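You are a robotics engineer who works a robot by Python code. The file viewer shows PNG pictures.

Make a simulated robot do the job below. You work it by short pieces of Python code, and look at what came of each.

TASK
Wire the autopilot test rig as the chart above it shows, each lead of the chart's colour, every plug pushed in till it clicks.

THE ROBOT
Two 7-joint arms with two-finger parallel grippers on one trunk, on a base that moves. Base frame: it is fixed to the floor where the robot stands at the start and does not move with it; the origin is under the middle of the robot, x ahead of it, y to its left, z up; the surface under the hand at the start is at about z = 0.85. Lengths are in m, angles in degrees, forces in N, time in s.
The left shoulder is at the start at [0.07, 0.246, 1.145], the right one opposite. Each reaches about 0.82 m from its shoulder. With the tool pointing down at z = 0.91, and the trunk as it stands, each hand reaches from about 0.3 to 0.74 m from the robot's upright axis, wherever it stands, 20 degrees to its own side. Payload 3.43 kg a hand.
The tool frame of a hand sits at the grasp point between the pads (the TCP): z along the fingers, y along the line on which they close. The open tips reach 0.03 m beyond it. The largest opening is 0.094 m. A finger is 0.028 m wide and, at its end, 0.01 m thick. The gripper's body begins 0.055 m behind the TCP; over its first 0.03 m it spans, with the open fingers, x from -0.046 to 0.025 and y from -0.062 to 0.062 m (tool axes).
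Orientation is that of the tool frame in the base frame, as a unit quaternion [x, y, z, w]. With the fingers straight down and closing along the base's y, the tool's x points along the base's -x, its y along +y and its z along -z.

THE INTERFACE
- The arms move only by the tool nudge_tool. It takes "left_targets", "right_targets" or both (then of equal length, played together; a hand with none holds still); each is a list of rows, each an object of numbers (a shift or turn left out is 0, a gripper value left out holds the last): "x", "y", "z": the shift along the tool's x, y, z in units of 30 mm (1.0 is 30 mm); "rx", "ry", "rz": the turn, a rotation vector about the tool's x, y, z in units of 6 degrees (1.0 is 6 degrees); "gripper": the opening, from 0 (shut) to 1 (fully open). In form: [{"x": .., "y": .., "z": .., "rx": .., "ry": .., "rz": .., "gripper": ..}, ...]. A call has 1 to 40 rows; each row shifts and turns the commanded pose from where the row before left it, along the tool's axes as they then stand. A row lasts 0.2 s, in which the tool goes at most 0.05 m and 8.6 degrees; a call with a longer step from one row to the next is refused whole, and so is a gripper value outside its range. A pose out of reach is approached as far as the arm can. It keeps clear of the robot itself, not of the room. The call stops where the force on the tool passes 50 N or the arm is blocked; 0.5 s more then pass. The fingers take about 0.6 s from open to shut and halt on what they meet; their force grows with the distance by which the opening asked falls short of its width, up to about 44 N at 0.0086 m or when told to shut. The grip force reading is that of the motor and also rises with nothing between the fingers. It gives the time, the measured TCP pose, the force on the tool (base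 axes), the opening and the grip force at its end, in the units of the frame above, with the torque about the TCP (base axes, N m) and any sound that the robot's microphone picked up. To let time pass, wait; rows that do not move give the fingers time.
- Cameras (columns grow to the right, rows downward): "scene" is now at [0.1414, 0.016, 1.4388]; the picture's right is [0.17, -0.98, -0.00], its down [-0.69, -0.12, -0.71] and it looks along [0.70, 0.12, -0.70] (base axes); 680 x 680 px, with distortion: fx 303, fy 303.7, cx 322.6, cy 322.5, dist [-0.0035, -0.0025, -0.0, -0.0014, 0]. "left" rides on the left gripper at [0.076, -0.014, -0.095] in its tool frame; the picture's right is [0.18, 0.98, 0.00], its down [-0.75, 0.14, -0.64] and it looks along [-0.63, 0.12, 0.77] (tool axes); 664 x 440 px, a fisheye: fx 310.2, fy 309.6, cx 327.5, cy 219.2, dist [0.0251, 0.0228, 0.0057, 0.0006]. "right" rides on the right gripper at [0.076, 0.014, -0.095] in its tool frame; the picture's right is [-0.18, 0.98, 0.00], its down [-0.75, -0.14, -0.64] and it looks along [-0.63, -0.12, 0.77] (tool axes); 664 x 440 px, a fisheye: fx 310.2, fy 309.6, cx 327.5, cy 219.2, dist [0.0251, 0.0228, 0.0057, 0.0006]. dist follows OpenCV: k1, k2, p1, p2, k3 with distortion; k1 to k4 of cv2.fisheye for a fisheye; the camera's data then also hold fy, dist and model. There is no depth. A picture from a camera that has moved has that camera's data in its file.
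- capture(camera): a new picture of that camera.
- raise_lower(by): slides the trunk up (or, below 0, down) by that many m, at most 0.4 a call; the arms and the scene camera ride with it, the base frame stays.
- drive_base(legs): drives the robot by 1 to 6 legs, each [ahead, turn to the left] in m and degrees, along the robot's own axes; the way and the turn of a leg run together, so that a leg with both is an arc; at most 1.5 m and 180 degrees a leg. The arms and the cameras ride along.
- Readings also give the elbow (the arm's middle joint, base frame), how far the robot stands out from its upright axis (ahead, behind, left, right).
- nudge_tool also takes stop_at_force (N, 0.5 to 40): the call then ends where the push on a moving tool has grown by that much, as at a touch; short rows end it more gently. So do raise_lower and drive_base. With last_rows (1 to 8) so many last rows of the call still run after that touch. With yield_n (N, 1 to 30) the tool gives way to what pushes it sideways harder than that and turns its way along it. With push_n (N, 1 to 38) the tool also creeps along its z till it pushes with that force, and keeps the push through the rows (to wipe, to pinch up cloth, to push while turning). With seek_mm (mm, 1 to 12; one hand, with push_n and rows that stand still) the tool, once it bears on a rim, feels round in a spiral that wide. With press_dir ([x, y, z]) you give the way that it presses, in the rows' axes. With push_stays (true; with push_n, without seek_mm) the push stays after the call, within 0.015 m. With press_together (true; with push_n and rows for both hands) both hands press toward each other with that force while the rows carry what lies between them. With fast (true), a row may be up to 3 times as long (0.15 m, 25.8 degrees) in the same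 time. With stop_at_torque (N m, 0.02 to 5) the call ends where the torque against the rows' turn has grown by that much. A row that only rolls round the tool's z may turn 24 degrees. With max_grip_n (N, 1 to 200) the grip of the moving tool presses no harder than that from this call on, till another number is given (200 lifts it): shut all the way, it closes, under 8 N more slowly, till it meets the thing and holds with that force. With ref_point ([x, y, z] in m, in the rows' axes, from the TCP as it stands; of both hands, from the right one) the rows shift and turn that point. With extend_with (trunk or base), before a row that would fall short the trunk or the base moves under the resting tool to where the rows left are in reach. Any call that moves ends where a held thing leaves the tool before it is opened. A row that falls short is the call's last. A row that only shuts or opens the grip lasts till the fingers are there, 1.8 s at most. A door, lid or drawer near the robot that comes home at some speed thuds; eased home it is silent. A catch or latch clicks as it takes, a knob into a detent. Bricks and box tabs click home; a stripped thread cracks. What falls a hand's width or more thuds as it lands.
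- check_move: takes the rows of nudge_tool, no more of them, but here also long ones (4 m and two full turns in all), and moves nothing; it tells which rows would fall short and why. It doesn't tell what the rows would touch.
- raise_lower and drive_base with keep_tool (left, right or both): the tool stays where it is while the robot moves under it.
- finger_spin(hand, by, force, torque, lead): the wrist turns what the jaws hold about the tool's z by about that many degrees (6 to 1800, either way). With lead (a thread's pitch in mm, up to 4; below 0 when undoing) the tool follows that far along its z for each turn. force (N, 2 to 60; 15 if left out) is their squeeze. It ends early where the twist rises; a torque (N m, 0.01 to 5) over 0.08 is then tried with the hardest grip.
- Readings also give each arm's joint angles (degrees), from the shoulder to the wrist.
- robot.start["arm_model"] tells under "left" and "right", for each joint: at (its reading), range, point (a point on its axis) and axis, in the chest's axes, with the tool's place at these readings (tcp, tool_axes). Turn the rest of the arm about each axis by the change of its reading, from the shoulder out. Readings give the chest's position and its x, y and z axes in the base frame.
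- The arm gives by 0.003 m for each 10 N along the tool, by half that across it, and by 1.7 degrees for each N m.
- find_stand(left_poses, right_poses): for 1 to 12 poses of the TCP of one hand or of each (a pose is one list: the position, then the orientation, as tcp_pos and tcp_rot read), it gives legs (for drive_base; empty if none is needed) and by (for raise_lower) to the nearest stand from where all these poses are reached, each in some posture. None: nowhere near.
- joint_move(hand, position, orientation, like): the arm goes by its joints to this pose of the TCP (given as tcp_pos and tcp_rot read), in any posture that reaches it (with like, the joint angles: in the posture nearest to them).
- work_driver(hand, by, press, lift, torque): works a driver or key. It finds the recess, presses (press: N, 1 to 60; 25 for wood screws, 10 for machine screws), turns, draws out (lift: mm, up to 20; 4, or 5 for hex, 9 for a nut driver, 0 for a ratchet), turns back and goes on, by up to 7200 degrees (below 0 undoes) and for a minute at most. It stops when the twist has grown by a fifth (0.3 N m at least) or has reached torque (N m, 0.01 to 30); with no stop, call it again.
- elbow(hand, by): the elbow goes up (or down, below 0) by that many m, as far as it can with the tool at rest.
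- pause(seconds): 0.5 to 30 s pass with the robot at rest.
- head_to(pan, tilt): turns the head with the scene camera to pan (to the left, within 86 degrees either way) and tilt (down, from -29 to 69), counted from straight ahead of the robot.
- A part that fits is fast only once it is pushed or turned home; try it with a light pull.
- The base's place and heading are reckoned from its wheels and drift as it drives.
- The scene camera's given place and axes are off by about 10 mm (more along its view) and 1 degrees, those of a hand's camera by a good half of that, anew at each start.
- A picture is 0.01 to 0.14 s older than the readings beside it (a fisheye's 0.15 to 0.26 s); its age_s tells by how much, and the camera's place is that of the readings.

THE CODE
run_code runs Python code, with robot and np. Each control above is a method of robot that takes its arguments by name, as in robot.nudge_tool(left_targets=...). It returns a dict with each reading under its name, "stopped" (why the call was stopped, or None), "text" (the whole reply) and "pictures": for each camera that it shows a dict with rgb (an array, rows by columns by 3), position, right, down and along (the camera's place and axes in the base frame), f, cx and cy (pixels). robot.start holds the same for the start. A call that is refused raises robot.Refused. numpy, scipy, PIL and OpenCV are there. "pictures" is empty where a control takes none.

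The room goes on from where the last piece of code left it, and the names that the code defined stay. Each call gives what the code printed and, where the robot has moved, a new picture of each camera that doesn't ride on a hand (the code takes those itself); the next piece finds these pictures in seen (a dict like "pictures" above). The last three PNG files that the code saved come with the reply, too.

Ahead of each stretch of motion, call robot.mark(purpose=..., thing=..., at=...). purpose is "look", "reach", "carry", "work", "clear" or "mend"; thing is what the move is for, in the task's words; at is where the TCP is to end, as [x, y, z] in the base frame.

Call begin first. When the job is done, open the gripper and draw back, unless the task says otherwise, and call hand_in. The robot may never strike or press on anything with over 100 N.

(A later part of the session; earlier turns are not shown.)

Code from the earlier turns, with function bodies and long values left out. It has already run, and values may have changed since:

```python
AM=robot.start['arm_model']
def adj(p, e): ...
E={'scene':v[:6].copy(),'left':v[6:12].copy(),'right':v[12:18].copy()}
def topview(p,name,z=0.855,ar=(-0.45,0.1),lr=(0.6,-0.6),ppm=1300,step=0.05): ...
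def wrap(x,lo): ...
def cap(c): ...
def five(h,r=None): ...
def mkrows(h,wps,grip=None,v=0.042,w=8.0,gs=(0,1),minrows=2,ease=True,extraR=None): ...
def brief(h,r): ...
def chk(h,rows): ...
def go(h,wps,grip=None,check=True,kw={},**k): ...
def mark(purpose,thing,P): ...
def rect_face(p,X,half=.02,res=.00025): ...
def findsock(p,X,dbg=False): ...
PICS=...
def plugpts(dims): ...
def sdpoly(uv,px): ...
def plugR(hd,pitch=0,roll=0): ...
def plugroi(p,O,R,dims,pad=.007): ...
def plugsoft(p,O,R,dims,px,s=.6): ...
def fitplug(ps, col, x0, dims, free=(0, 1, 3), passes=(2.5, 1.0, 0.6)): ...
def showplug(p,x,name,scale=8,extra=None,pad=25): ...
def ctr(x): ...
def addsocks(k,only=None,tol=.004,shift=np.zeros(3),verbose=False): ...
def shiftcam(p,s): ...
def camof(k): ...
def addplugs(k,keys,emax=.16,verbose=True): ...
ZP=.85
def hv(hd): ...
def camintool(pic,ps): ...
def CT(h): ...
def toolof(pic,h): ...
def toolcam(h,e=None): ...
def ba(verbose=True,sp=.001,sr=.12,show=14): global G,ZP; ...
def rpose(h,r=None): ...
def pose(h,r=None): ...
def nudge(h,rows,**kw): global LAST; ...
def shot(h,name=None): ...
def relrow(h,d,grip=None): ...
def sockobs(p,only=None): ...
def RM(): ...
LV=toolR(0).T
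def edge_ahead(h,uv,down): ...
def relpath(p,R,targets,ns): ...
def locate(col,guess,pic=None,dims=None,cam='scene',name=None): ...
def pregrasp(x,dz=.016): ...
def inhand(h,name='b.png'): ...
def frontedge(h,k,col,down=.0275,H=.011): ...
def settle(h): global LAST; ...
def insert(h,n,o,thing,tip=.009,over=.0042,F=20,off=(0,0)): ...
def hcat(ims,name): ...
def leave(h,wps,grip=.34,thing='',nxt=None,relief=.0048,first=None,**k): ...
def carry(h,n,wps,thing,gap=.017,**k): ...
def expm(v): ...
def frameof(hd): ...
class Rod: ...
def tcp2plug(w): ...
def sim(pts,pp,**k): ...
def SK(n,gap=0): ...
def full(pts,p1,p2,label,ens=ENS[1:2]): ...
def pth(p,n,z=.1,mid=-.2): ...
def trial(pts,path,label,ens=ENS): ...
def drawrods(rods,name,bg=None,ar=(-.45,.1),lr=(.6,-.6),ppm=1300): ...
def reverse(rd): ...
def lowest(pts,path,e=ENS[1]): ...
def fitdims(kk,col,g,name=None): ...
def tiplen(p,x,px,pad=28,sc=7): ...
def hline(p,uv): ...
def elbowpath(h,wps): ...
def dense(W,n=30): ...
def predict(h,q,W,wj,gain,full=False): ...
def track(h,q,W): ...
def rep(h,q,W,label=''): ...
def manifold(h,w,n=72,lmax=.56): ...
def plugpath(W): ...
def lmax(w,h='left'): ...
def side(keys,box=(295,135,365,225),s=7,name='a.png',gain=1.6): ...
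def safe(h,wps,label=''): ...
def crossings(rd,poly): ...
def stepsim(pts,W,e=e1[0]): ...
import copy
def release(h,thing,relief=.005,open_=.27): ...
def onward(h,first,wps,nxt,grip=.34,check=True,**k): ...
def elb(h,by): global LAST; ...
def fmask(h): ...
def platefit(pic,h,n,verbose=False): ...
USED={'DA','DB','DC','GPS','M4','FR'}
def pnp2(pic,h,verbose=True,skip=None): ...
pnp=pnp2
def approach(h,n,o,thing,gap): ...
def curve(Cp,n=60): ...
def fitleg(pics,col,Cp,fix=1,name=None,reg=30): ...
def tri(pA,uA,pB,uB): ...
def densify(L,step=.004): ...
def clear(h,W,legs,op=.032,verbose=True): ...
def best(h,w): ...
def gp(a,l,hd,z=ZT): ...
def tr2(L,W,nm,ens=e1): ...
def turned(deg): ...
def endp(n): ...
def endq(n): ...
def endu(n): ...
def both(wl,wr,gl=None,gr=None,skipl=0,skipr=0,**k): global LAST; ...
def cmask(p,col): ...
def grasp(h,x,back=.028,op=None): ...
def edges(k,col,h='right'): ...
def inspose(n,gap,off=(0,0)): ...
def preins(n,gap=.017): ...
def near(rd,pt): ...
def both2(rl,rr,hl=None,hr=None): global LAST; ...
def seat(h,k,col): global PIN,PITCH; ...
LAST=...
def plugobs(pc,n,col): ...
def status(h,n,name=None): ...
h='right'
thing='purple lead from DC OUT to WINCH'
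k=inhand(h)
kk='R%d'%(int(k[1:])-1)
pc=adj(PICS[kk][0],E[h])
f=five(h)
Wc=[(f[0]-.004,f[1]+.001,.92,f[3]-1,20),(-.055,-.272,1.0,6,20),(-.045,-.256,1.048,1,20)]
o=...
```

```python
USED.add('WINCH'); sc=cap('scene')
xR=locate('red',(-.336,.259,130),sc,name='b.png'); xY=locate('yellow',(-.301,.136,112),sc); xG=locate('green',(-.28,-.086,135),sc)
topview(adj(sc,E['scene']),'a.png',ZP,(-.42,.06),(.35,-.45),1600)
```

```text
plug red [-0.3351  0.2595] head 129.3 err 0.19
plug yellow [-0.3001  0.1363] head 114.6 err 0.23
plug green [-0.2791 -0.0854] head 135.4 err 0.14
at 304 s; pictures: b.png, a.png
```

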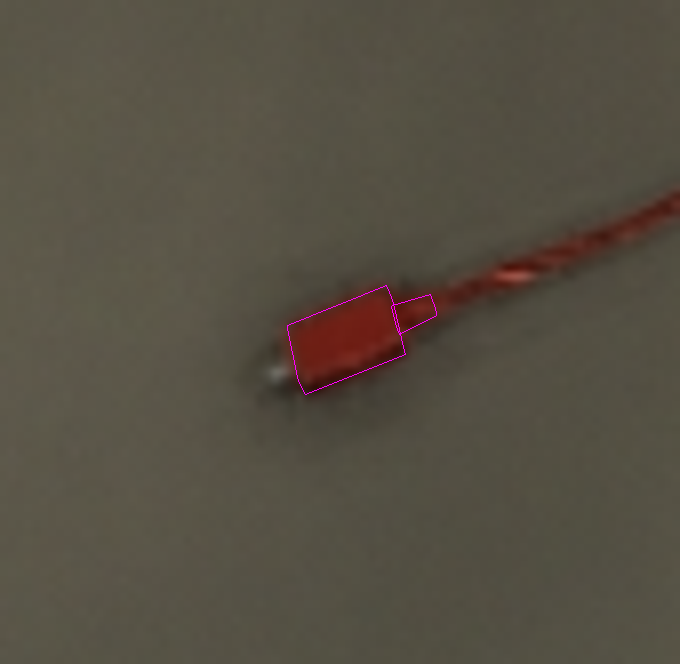

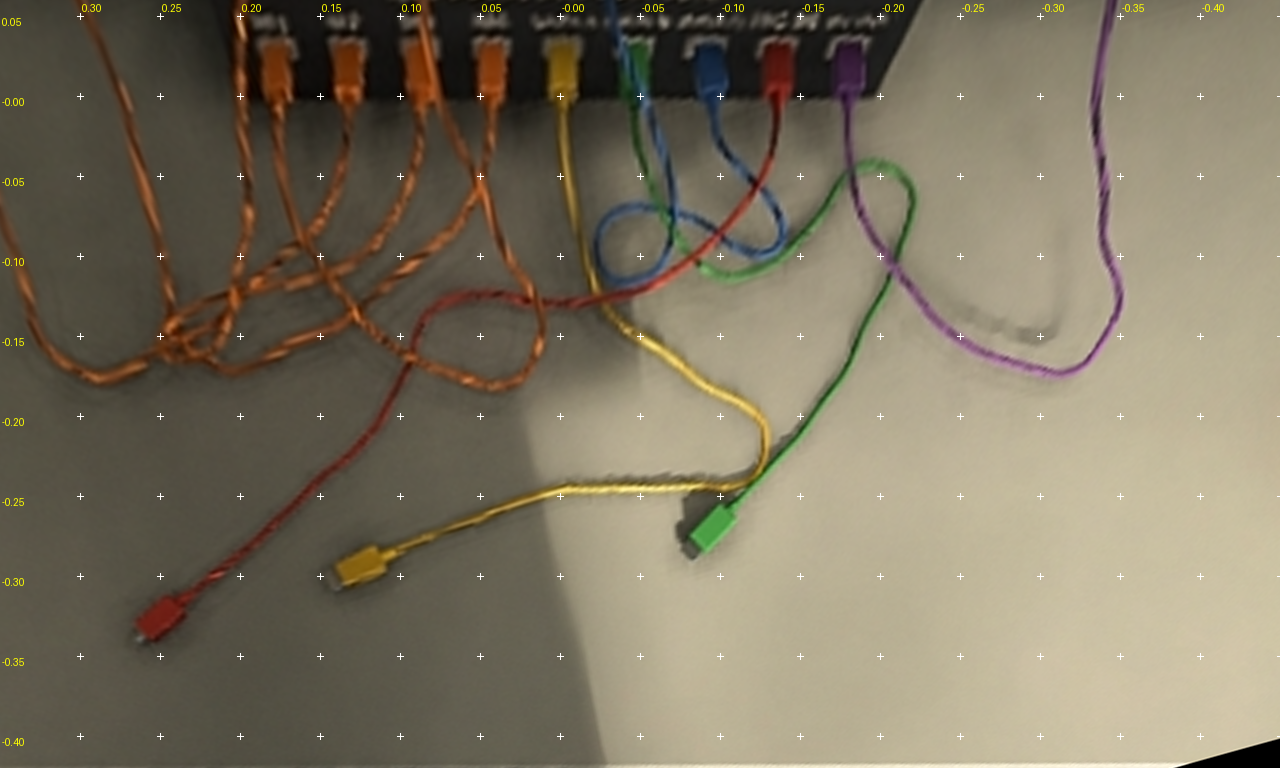

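```python
f=five(h); first=(f[0]-.0215,f[1],f[2]+.036,f[3],f[4]); pg=pregrasp(xR); print(pg)
W=[first,(-.09,-.17,1.105,25,20),(-.19,.02,1.06,75,20),(-.295,.20,.965,120,20),(pg[0]+.002,pg[1]-.003,.925,pg[3],20),pg]
Q,el=rep(h,LAST['right_joint angles'],[tuple(f)]+W,'reach'); print(AM[h]['range']); print(best(h,pg))
print(chk(h,mkrows(h,W)))
g=gp(xR[0],xR[1],xR[3]); PIN=LV@np.array([.028,0,-.0278])
V=dict(A=[(g[0]+.003,g[1]-.006,.92,127,20),(-.30,.12,1.0,105,20),(-.29,-.05,1.07,70,20),(-.24,-.25,1.10,30,20),(-.12,-.335,1.075,3,20)],
       B=[(g[0]+.003,g[1]-.006,.92,127,20),(-.31,.12,1.0,110,20),(-.31,-.05,1.09,85,20),(-.27,-.30,1.11,45,20),(-.14,-.36,1.08,8,20)])
for nm,Wc in V.items(): rep(h,Q[-1],[g]+Wc+[preins('SUPPLY',.02),preins('SUPPLY',-.005)],nm)
class Pin(Rod):
    def ext(s,X,X0):
        e,g_,h_,pen=Rod.ext(s,X,X0)
        if getattr(s,'tg',None) is not None:
            D=X[-9:]-s.tg; e+=.5*200*(D*D).sum(); g_[-9:]+=200*D; h_[-9:]+=200
        return e,g_,h_,pen
def pinned(pts,hd,**k):
    rd=Pin(pts,**k); rd.pose[3]=hd+wrap(rd.pose[3]-hd,-180); X0=rd.X[-9:].copy()
    T=np.array([-.034,pts[-1][1],.043])+rd.loc
    for s_ in np.linspace(0,1,12): rd.tg=X0+(T-X0)*s_; rd.step(rd.pose.copy())
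    return rd
redl=np.array([(-.335,.2595),(-.313,.233),(-.27,.185),(-.21,.118),(-.16,.093),(-.127,.075),(-.124,.03),(-.127,-.01),(-.112,-.06),(-.085,-.10),(-.055,-.122),(-.034,-.126),(0,-.126)])
print(np.linalg.norm(np.diff(redl,axis=0),axis=1).sum())
def film(pts,W,name,e=dict(lam=.09,mu=.4,mp=.08),n=7,**kw):
    pp=plugpath(W); rd=pinned(pts,pp[0][3],**e); D=dense(W); snaps=[]
    for ch in np.array_split(D,n):
        rd.run(plugpath(ch[::2].tolist()+[ch[-1].tolist()])); rd.trace=[]; snaps.append(copy.deepcopy(rd)); P=rd.P; lo=P[P[:,2]<.013]
        print(np.round(rd.pose,2),'low part',(np.round(lo[[0,-1],:2],2).tolist() if len(lo) else None),'minz %.3f'%P[:,2].min())
    drawrods(snaps,name,ar=(-.42,.06),lr=(.35,-.45),ppm=1500); return snaps
sn=film(redl,[g]+V['A']+[preins('SUPPLY',0)],'a.png'); sn=film(redl,[g]+V['B']+[preins('SUPPLY',0)],'b.png')
```

```text
(np.float64(-0.31735163240845277), np.float64(0.23785759356949573), 0.899, np.float64(129.31409554094927), 20)
reach margins [ 35  16  76  24 100  90 110] q6 [-74. -58.] elb l max -0.124 end [ 85  -7  68  82 -62 -61 -22] [-0.26 -0.12  1.2 ]
[[-66.0, 170.0], [-23.0, 147.0], [-147.0, 147.0], [2.0, 144.0], [-164.0, 164.0], [-164.0, 164.0], [-172.0, 172.0]]
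(20, [63, -3, 90, 82, -80, -85, -14], [-0.29, -0.15, 1.11])
True
A margins [ 23  15  78  -6  91  54 111] q6 [-110.  -54.] elb l max -0.122 end [126  59  40  86 -62 -66  46] [-0.36 -0.44  1.32]
B margins [ 31  15  78  -7  92  46 118] q6 [-118.  -56.] elb l max -0.122 end [121  62  48  86 -65 -70  47] [-0.36 -0.45  1.3 ]
0.5605694007344683
[ -0.32   0.2    0.1  114.99] low part [[-0.21, 0.08], [-0.11, -0.06]] minz 0.001
[-0.3   0.09  0.15 92.87] low part [[-0.19, 0.05], [-0.1, -0.07]] minz 0.000
[-0.28 -0.03  0.19 69.37] low part [[-0.22, -0.02], [-0.12, -0.09]] minz 0.000
[-0.25 -0.16  0.22 46.15] low part [[-0.22, -0.12], [-0.12, -0.12]] minz 0.000
[-0.19 -0.27  0.22 22.58] low part [[-0.2, -0.18], [-0.1, -0.13]] minz 0.001
[-0.09 -0.33  0.2   2.7 ] low part [[-0.18, -0.25], [-0.1, -0.13]] minz 0.001
[ 0.04 -0.34  0.18  0.  ] low part [[-0.12, -0.26], [-0.1, -0.13]] minz 0.001
[ -0.32   0.2    0.09 117.38] low part [[-0.22, 0.09], [-0.11, -0.06]] minz 0.001
[-0.31  0.07  0.17 99.08] low part [[-0.18, 0.05], [-0.1, -0.07]] minz 0.000
[-0.3  -0.06  0.22 79.92] low part [[-0.24, -0.06], [-0.12, -0.11]] minz 0.001
[-0.27 -0.22  0.23 58.09] low part [[-0.19, -0.18], [-0.12, -0.15]] minz 0.002
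[-0.22 -0.31  0.23 31.93] low part [[-0.18, -0.2], [-0.12, -0.16]] minz 0.004
[-0.1  -0.36  0.2   7.19] low part [[-0.16, -0.26], [-0.12, -0.15]] minz 0.001
[ 0.04 -0.34  0.18 -0.  ] low part [[-0.12, -0.27], [-0.1, -0.13]] minz 0.001
at 304 s; pictures: scene, a.png, b.png
```

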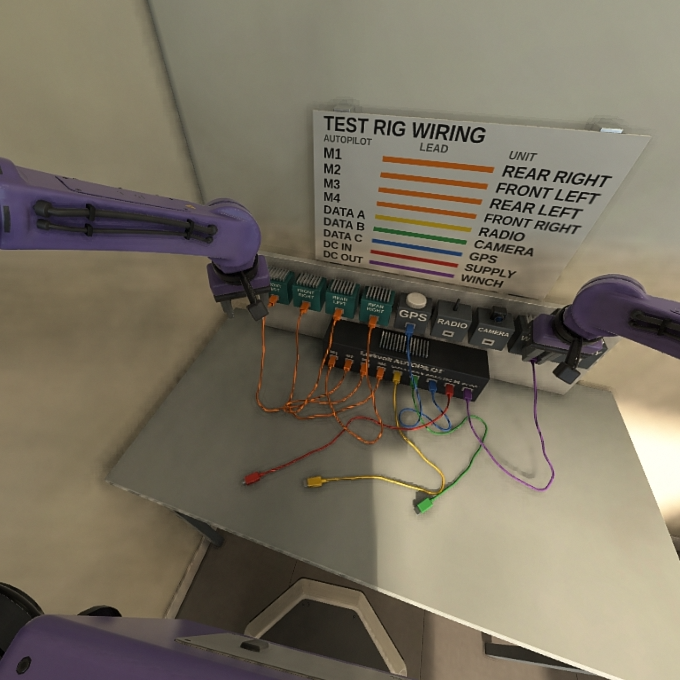

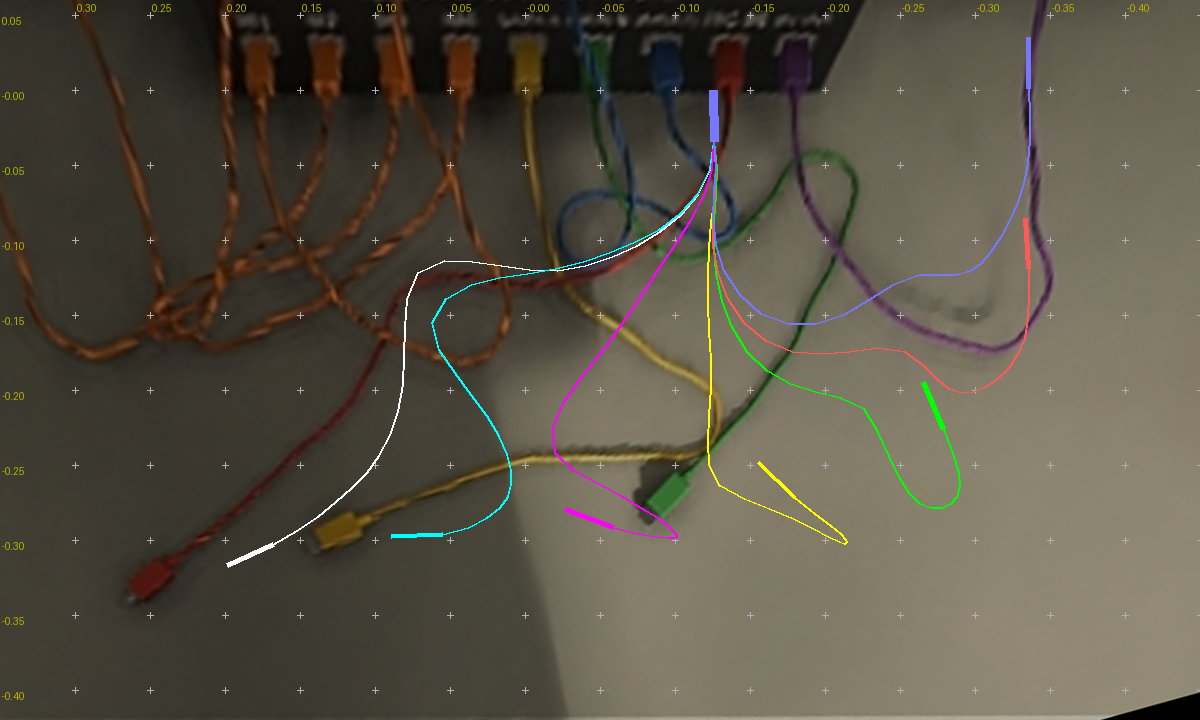

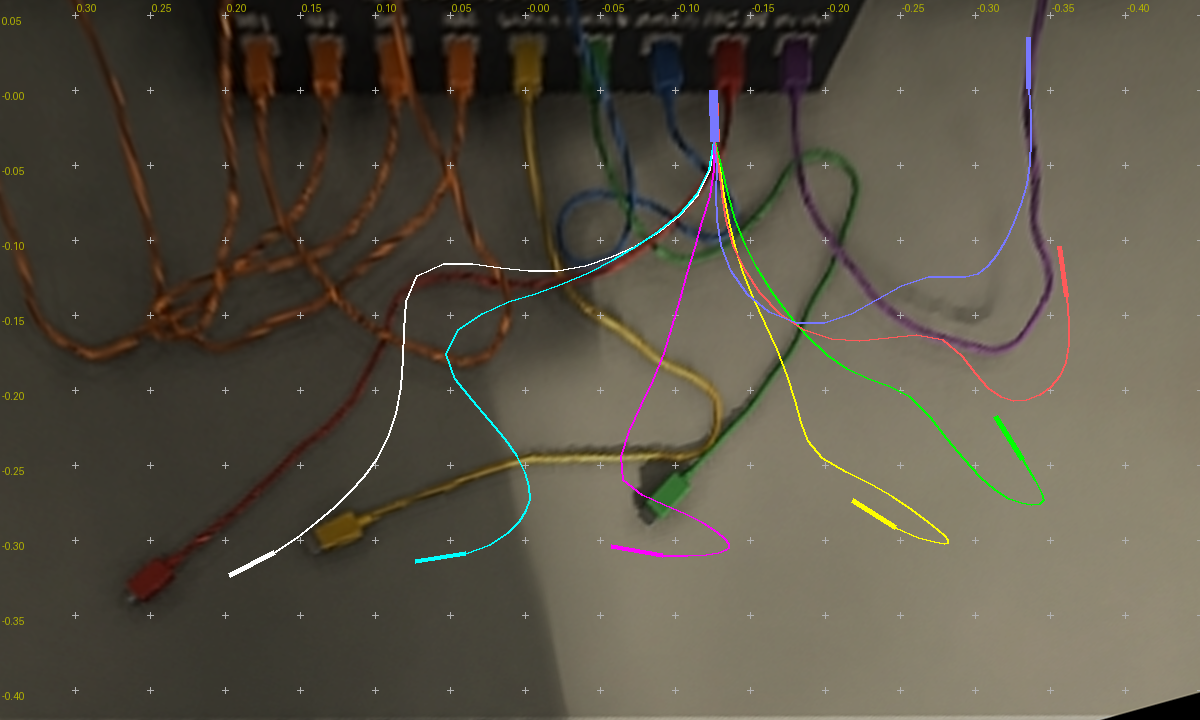

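```python
V=dict(A=[(g[0]+.003,g[1]-.006,.92,127,20),(-.285,.13,1.02,105,20),(-.225,-.03,1.11,72,20),(-.17,-.24,1.125,32,20),(-.10,-.335,1.08,3,20)],
       B=[(g[0]+.003,g[1]-.006,.92,127,20),(-.285,.13,1.04,110,20),(-.225,-.03,1.15,85,20),(-.19,-.26,1.16,50,20),(-.11,-.345,1.09,10,20)],
       C=[(g[0]+.003,g[1]-.006,.92,127,20),(-.285,.13,1.03,105,20),(-.22,-.03,1.14,70,20),(-.16,-.24,1.15,30,20),(-.085,-.335,1.085,3,20)])
for nm,Wc in V.items(): rep(h,Q[-1],[g]+Wc+[preins('SUPPLY',.02),preins('SUPPLY',-.005)],nm)
sn=film(redl,[g]+V['A']+[preins('SUPPLY',0)],'a.png',n=9); sn=film(redl,[g]+V['B']+[preins('SUPPLY',0)],'b.png',n=9)
```

```text
A margins [ 27  15  77  11  92  67 114] q6 [-97. -58.] elb l max -0.122 end [123  61  45  86 -64 -69  47] [-0.36 -0.45  1.31]
B margins [ 33  15  75  14  93  58 118] q6 [-106.  -60.] elb l max -0.122 end [118  63  52  86 -66 -72  48] [-0.36 -0.45  1.29]
C margins [ 25  15  77  13  94  66 115] q6 [-98. -59.] elb l max -0.122 end [123  61  45  86 -64 -69  47] [-0.36 -0.45  1.31]
[ -0.32   0.24   0.08 121.96] low part [[-0.21, 0.11], [-0.11, -0.06]] minz 0.001
[ -0.29   0.16   0.14 104.98] low part [[-0.18, 0.07], [-0.11, -0.06]] minz 0.000
[-0.25  0.08  0.2  87.98] low part [[-0.15, 0.05], [-0.1, -0.07]] minz 0.000
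[-0.21 -0.01  0.23 70.09] low part [[-0.2, -0.02], [-0.11, -0.09]] minz 0.000
[-0.18 -0.12  0.24 51.56] low part [[-0.19, -0.1], [-0.12, -0.11]] minz 0.000
[-0.15 -0.22  0.25 32.56] low part [[-0.19, -0.15], [-0.1, -0.12]] minz 0.001
[-0.1  -0.31  0.22  9.95] low part [[-0.18, -0.2], [-0.1, -0.13]] minz 0.001
[-0.05 -0.33  0.2   1.79] low part [[-0.16, -0.26], [-0.1, -0.13]] minz 0.001
[ 0.04 -0.34  0.18 -0.  ] low part [[-0.12, -0.26], [-0.1, -0.13]] minz 0.001
[ -0.32   0.22   0.1  120.94] low part [[-0.2, 0.1], [-0.11, -0.06]] minz 0.001
[ -0.29   0.14   0.18 106.75] low part [[-0.14, 0.07], [-0.1, -0.07]] minz 0.000
[-0.24  0.04  0.26 91.78] low part [[-0.18, -0.02], [-0.12, -0.09]] minz 0.001
[-0.21 -0.05  0.28 77.94] low part [[-0.19, -0.08], [-0.12, -0.11]] minz 0.000
[-0.19 -0.17  0.28 62.75] low part [[-0.18, -0.14], [-0.1, -0.13]] minz 0.001
[-0.16 -0.25  0.28 45.67] low part [[-0.15, -0.16], [-0.12, -0.14]] minz 0.008
[-0.13 -0.32  0.25 23.9 ] low part [[-0.17, -0.2], [-0.1, -0.14]] minz 0.002
[-0.07 -0.34  0.21  7.91] low part [[-0.16, -0.26], [-0.1, -0.14]] minz 0.001
[ 0.04 -0.34  0.18  0.  ] low part [[-0.12, -0.27], [-0.1, -0.13]] minz 0.001
at 304 s; pictures: a.png, b.png
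```

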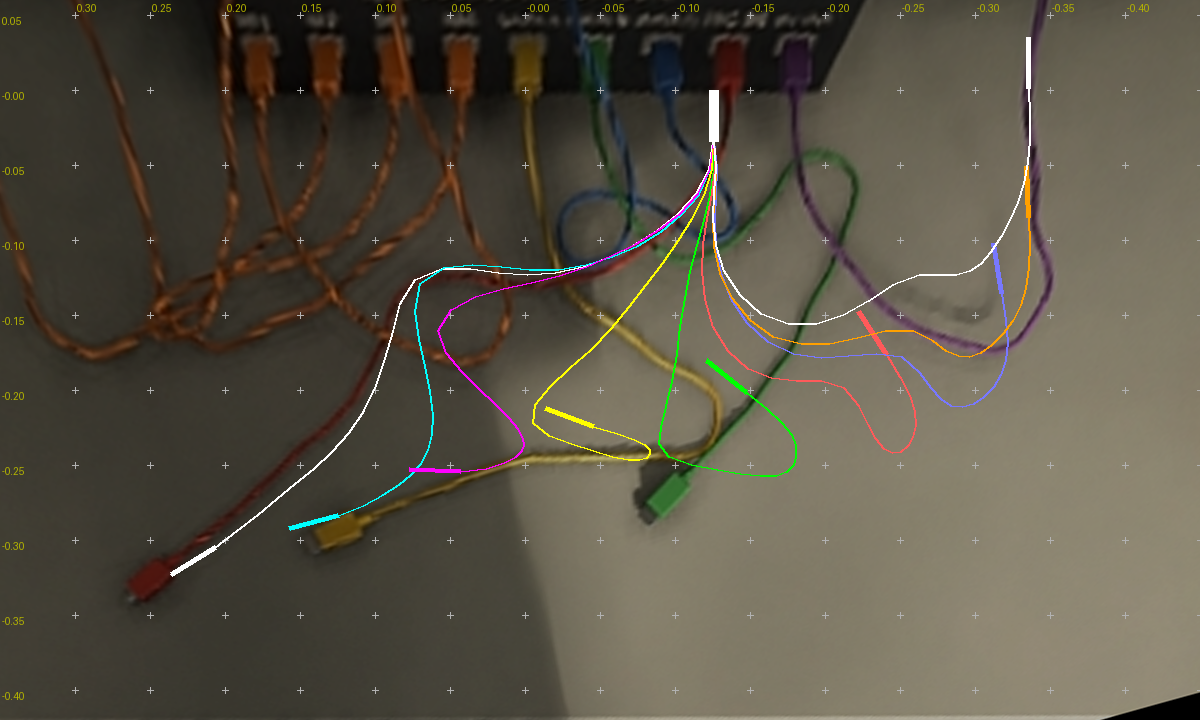

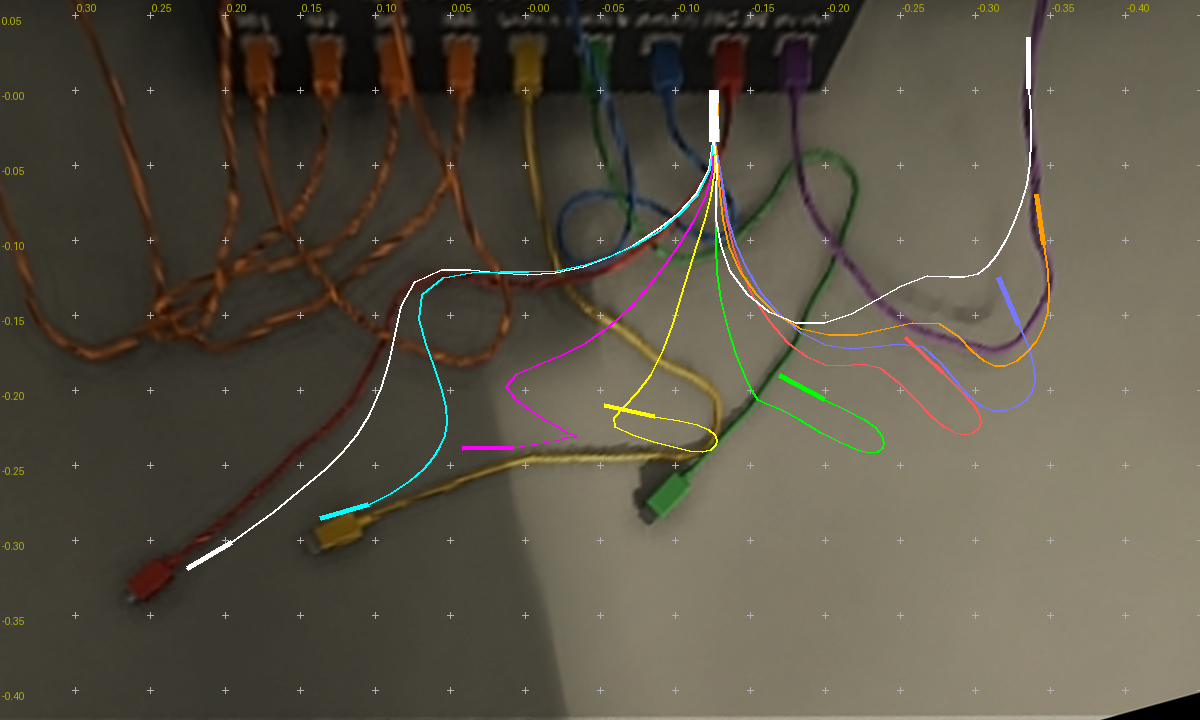

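```python
first=release(h,thing,relief=.0055)
thing='red lead from DC IN to SUPPLY'
onward(h,first,W[1:],thing,grip=.34)
k=shot(h,'a.png'); x=locate('red',(xR[0],xR[1],xR[3]),PICS[k][0],cam=h,name='b.png')
```

```text
cam-cmd [ 6.3 -1.  -1.8] [ 0.23 -0.45 -0.05] read-cam [0.9 0.2 1.3]
 margins [ 35  16  77  23  99  91 110] q6 [-73. -58.] elb l max -0.124 end [ 85  -7  68  83 -63 -60 -22] [-0.26 -0.12  1.2 ]
   cam-cmd [-0.4  0.  -1.6] [ 0.08  0.14 -0.2 ] read-cam [ 0.3 -0.2  0.6]
right t=309.7 stop: None | pose [ -0.3178   0.2379   0.8974 129.1173  20.1486] F [0.1, -0.3, -0.3] w 0.032 g 0.0 q [ 86  -7  68  83 -62 -60 -22] elb [-0.26 -0.12  1.2 ]
   >> right joints allow a turn about the tool's z of: [170.0, -160.0]
   >> stops so far: 1
plug red [-0.3334  0.258 ] head 130.2 err 0.07
at 310 s; pictures: scene, a.png, b.png
```

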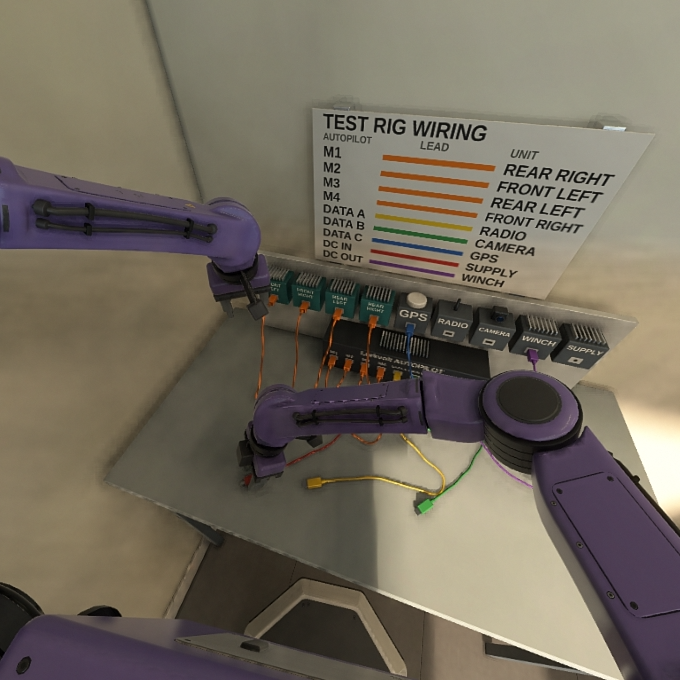

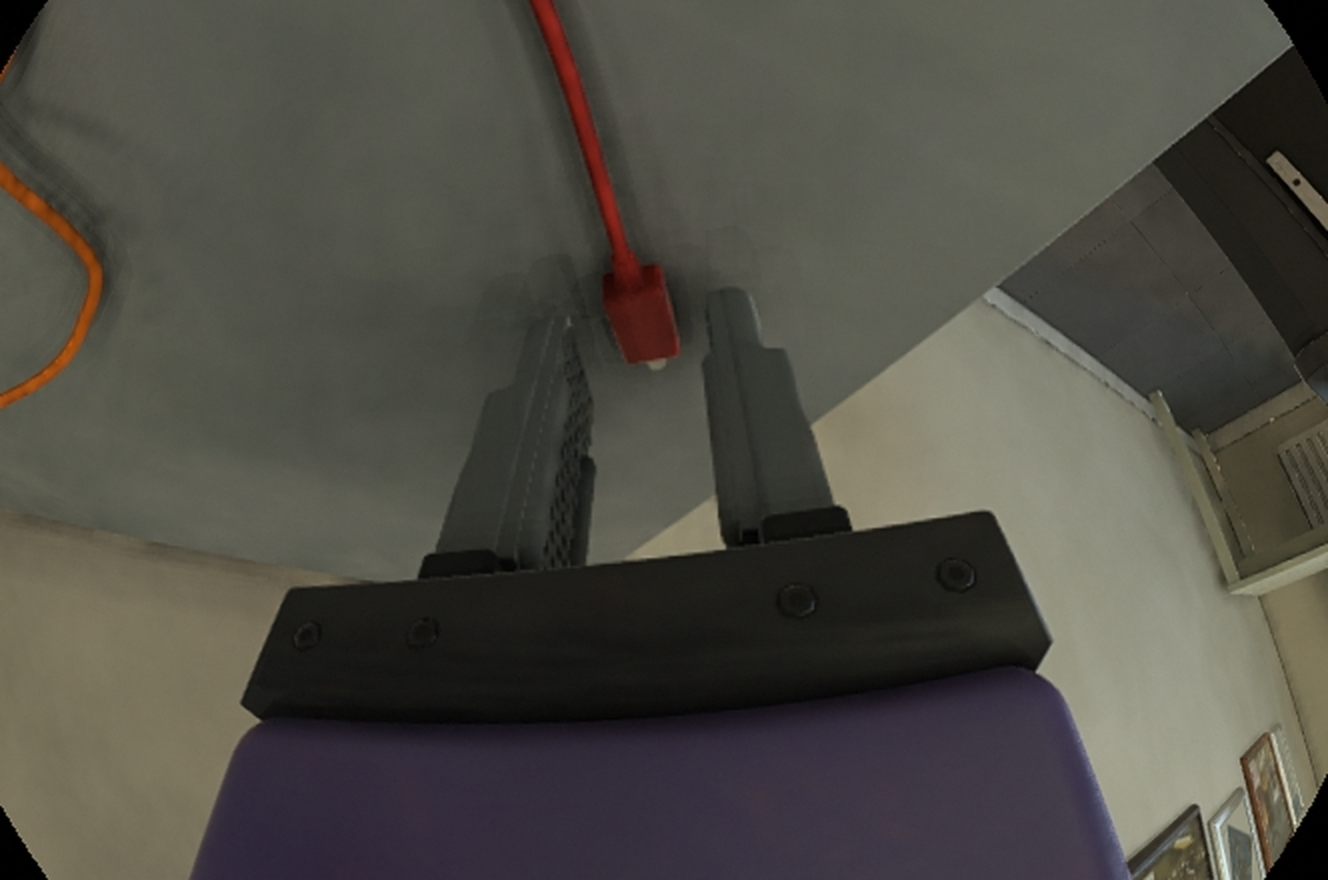

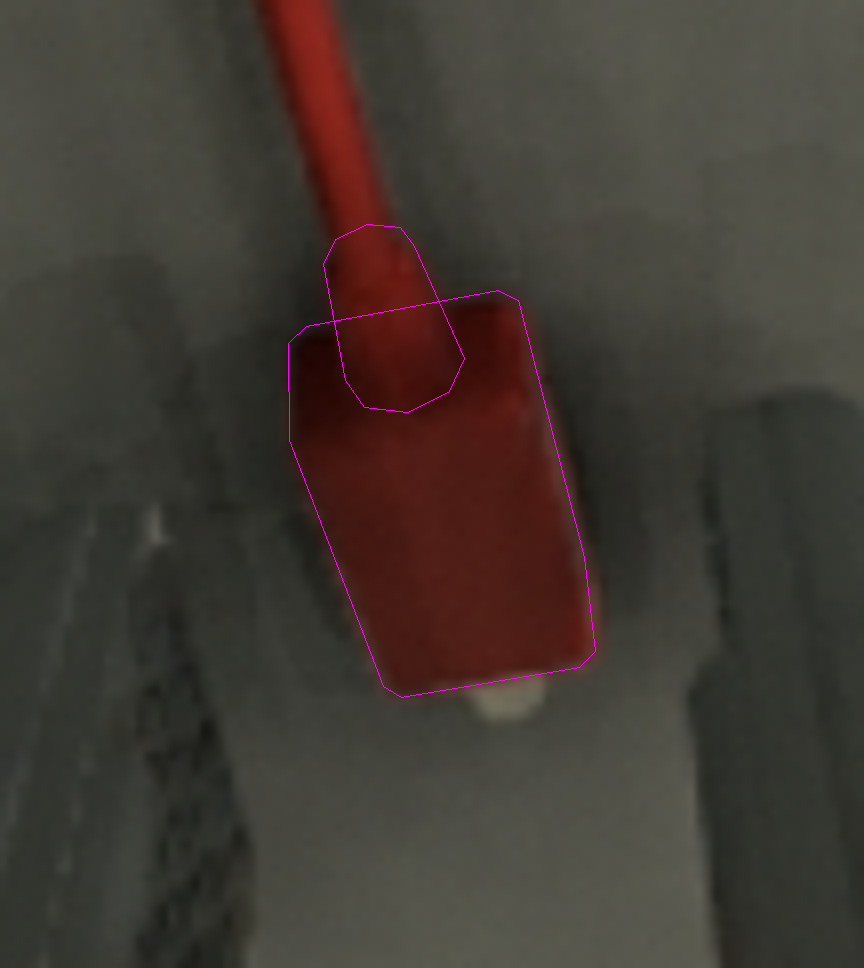

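```python
grasp(h,x,back=.0285); settle(h); k=inhand(h); seat(h,k,'red'); print(np.round(five(h),4))
```

```text
cam-cmd [0.3 0.5 7.2] [-0.32 -0.04  0.33] read-cam [ 2.   0.2 -0.7]
right t=312.8 stop: None | pose [ -0.3147   0.2367   0.8846 130.5557  19.7312] F [0.4, 0.2, -0.5] w 0.0146 g 44.2 q [ 83  -8  68  80 -63 -61 -24] elb [-0.26 -0.12  1.19]
   >> right joints allow a turn about the tool's z of: [170.0, -150.0]
   >> a touch in row 9; it went on from row 11
   >> stops so far: 1
front 0.0286 rear 0.0023 len 0.0264 -> pitch 0.0 [ 0.029   0.     -0.0278]
[ -0.3151   0.2367   0.8845 130.5629  19.7369]
at 313 s; pictures: scene, b.png
```

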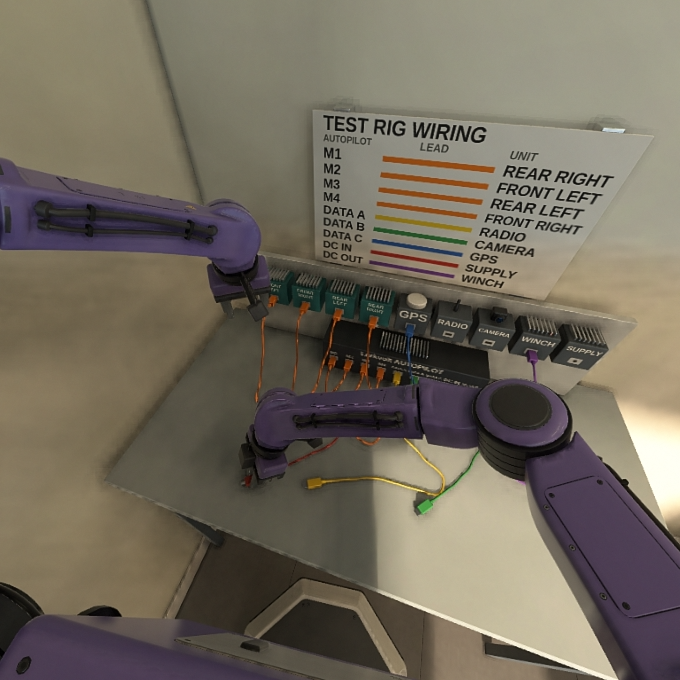

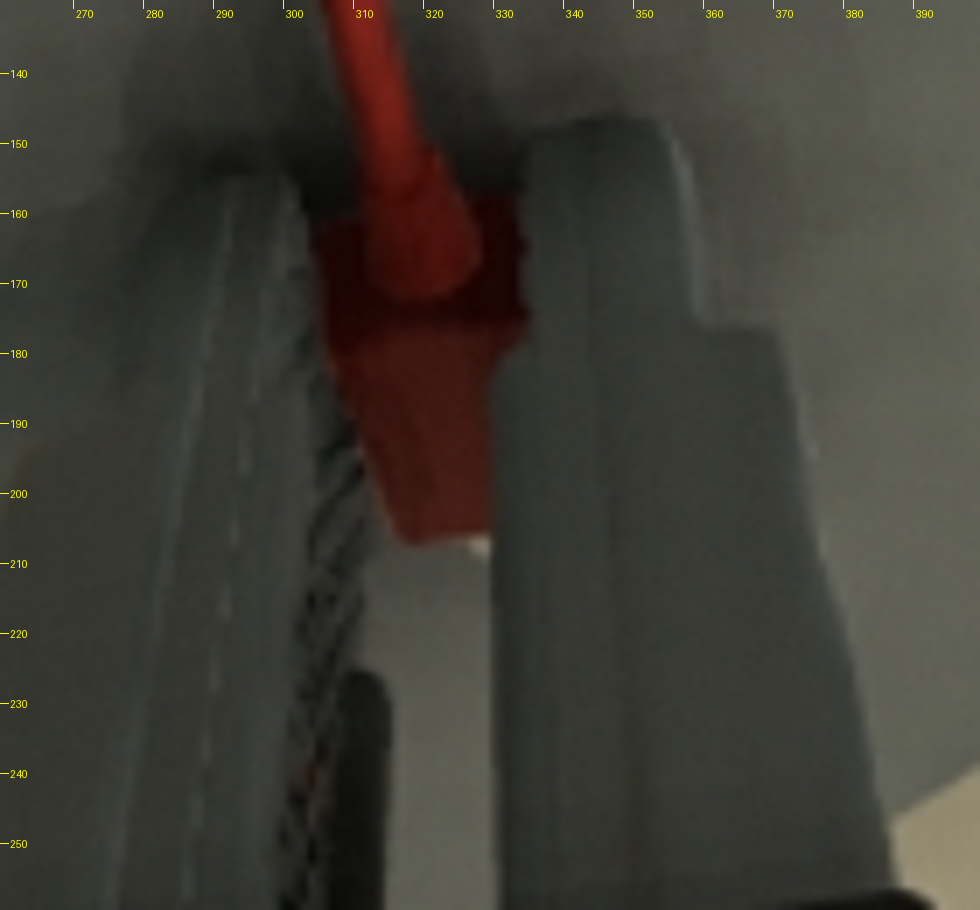

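```python
PIN=LV@np.array([.0293,0,-.0281]); f=five(h)
Wa=[(f[0]+.003,f[1]-.006,.92,128,20),(-.29,.125,1.04,110,20),(-.235,-.03,1.145,85,20),(-.20,-.15,1.16,66,20)]
Wb=[(-.17,-.27,1.15,45,20),(-.105,-.342,1.09,10,20)]
assert safe(h,Wa+Wb+[preins('SUPPLY',.02)])
mark('carry',thing,preins('SUPPLY',0)); r=go(h,Wa,v=.036)
topview(adj(cap('scene'),E['scene']),'a.png',ZP,(-.42,.06),(.35,-.45),1600); k=shot(h,'b.png')
```

```text
margins [ 33  15  75  14  93  61 119] q6 [-103.  -61.] elb l max -0.122 end [122  69  51  95 -70 -74  53] [-0.38 -0.47  1.29]
   cam-cmd [-1.8 -3.   1.1] [ 0.34 -0.09  0.11] read-cam [ 0.6 -0.  -1.8]
right t=317.2 stop: None | pose [-0.2018 -0.153   1.1611 66.1121 20.35  ] F [-0.2, 0.2, -0.9] w 0.0146 g 44.6 q [136  75  61 130 -42 -90  20] elb [-0.42 -0.48  1.3 ]
   >> right joints allow a turn about the tool's z of: [160.0, -190.0]
   >> stops so far: 1
at 317 s; pictures: scene, a.png, b.png
```

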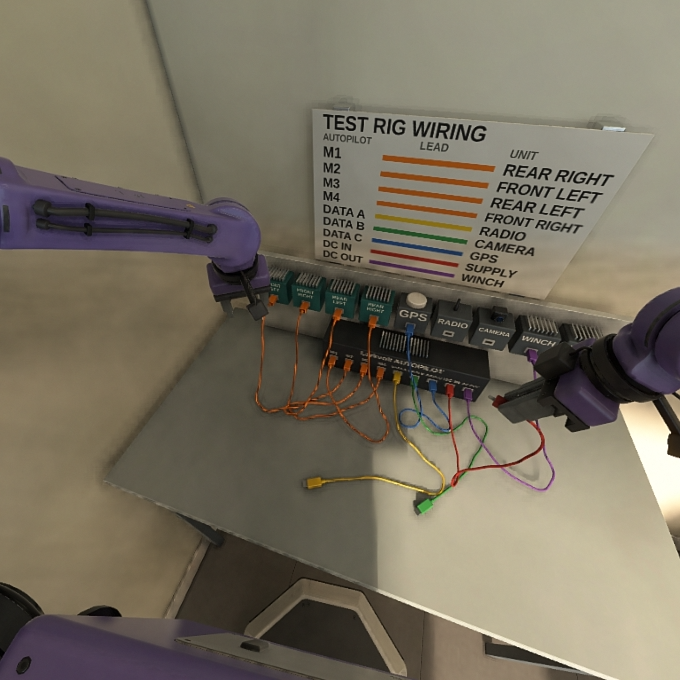

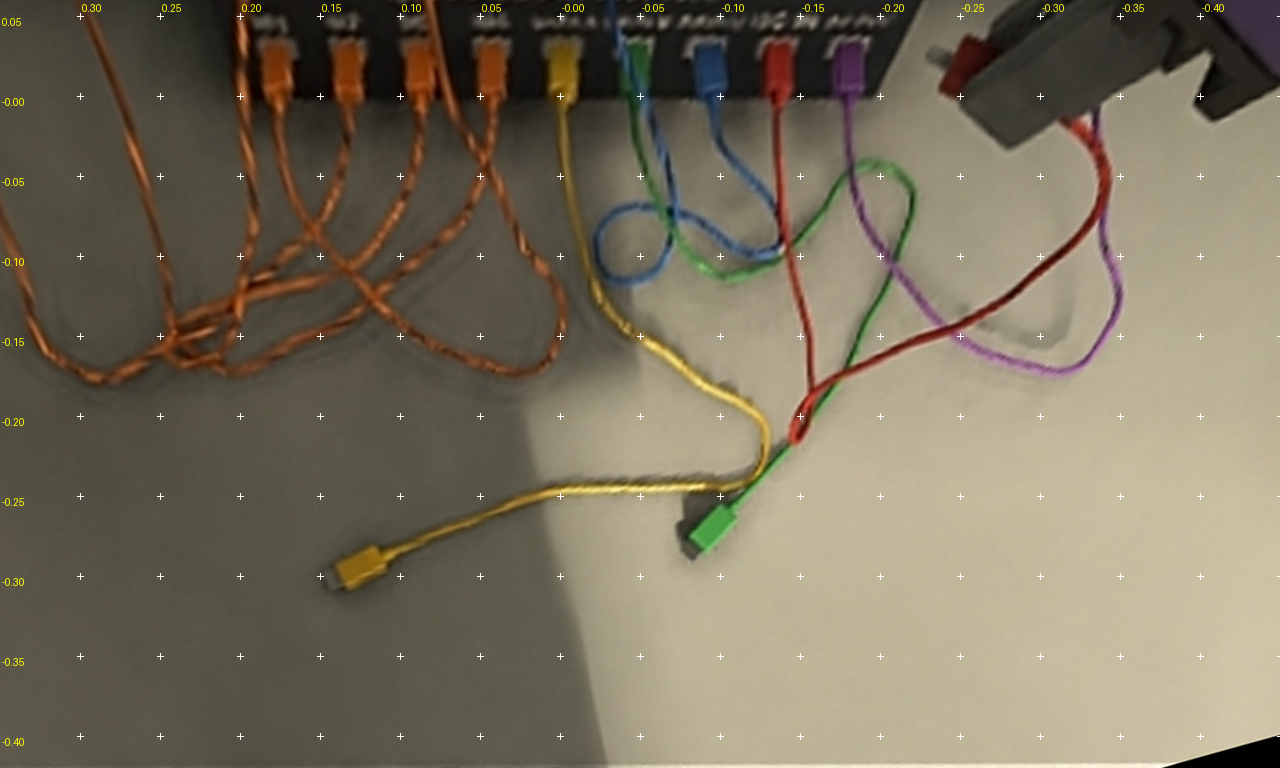

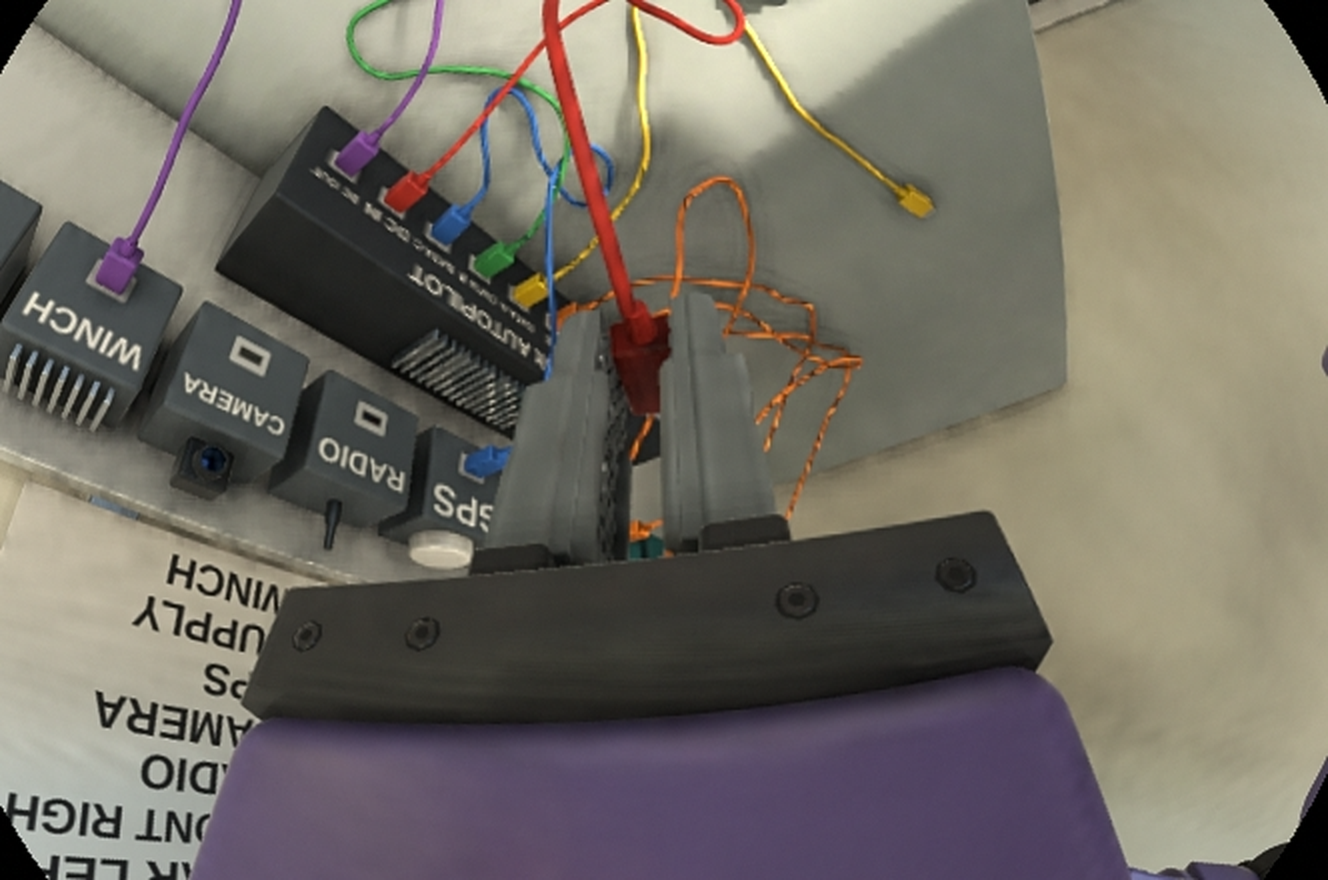

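```python
assert safe(h,Wb+[preins('SUPPLY',.02)])
o=carry(h,'SUPPLY',Wb,thing,gap=.020,v=.034)
```

```text
margins [ 31  52  86  14  94  61 119] q6 [-103.  -74.] elb l max -0.466 end [123  69  50  95 -69 -74  52] [-0.38 -0.47  1.29]
   cam-cmd [0.4 1.3 0.3] [-0.23  0.07 -0.09] read-cam [ 0.2  0.2 -1.1]
right t=320.5 stop: None | pose [-0.0137 -0.3346  1.0574 -0.0918 19.9275] F [-0.6, -0.4, -0.2] w 0.0146 g 44.1 q [122  68  50  95 -69 -74  53] elb [-0.38 -0.47  1.29]
   >> right joints allow a turn about the tool's z of: [120.0, -220.0]
   >> stops so far: 1
pnp ['CAM', 'SUPPLY'] res 0.04 corr [-0.3 -1.8  1.1] [ 0.05 -0.04  0.04]
R121 plug front - socket mm [-19.76   0.93  -1.94] rot [-0.2   0.13 -0.14]
at 321 s; pictures: scene, a.png, b.png
```

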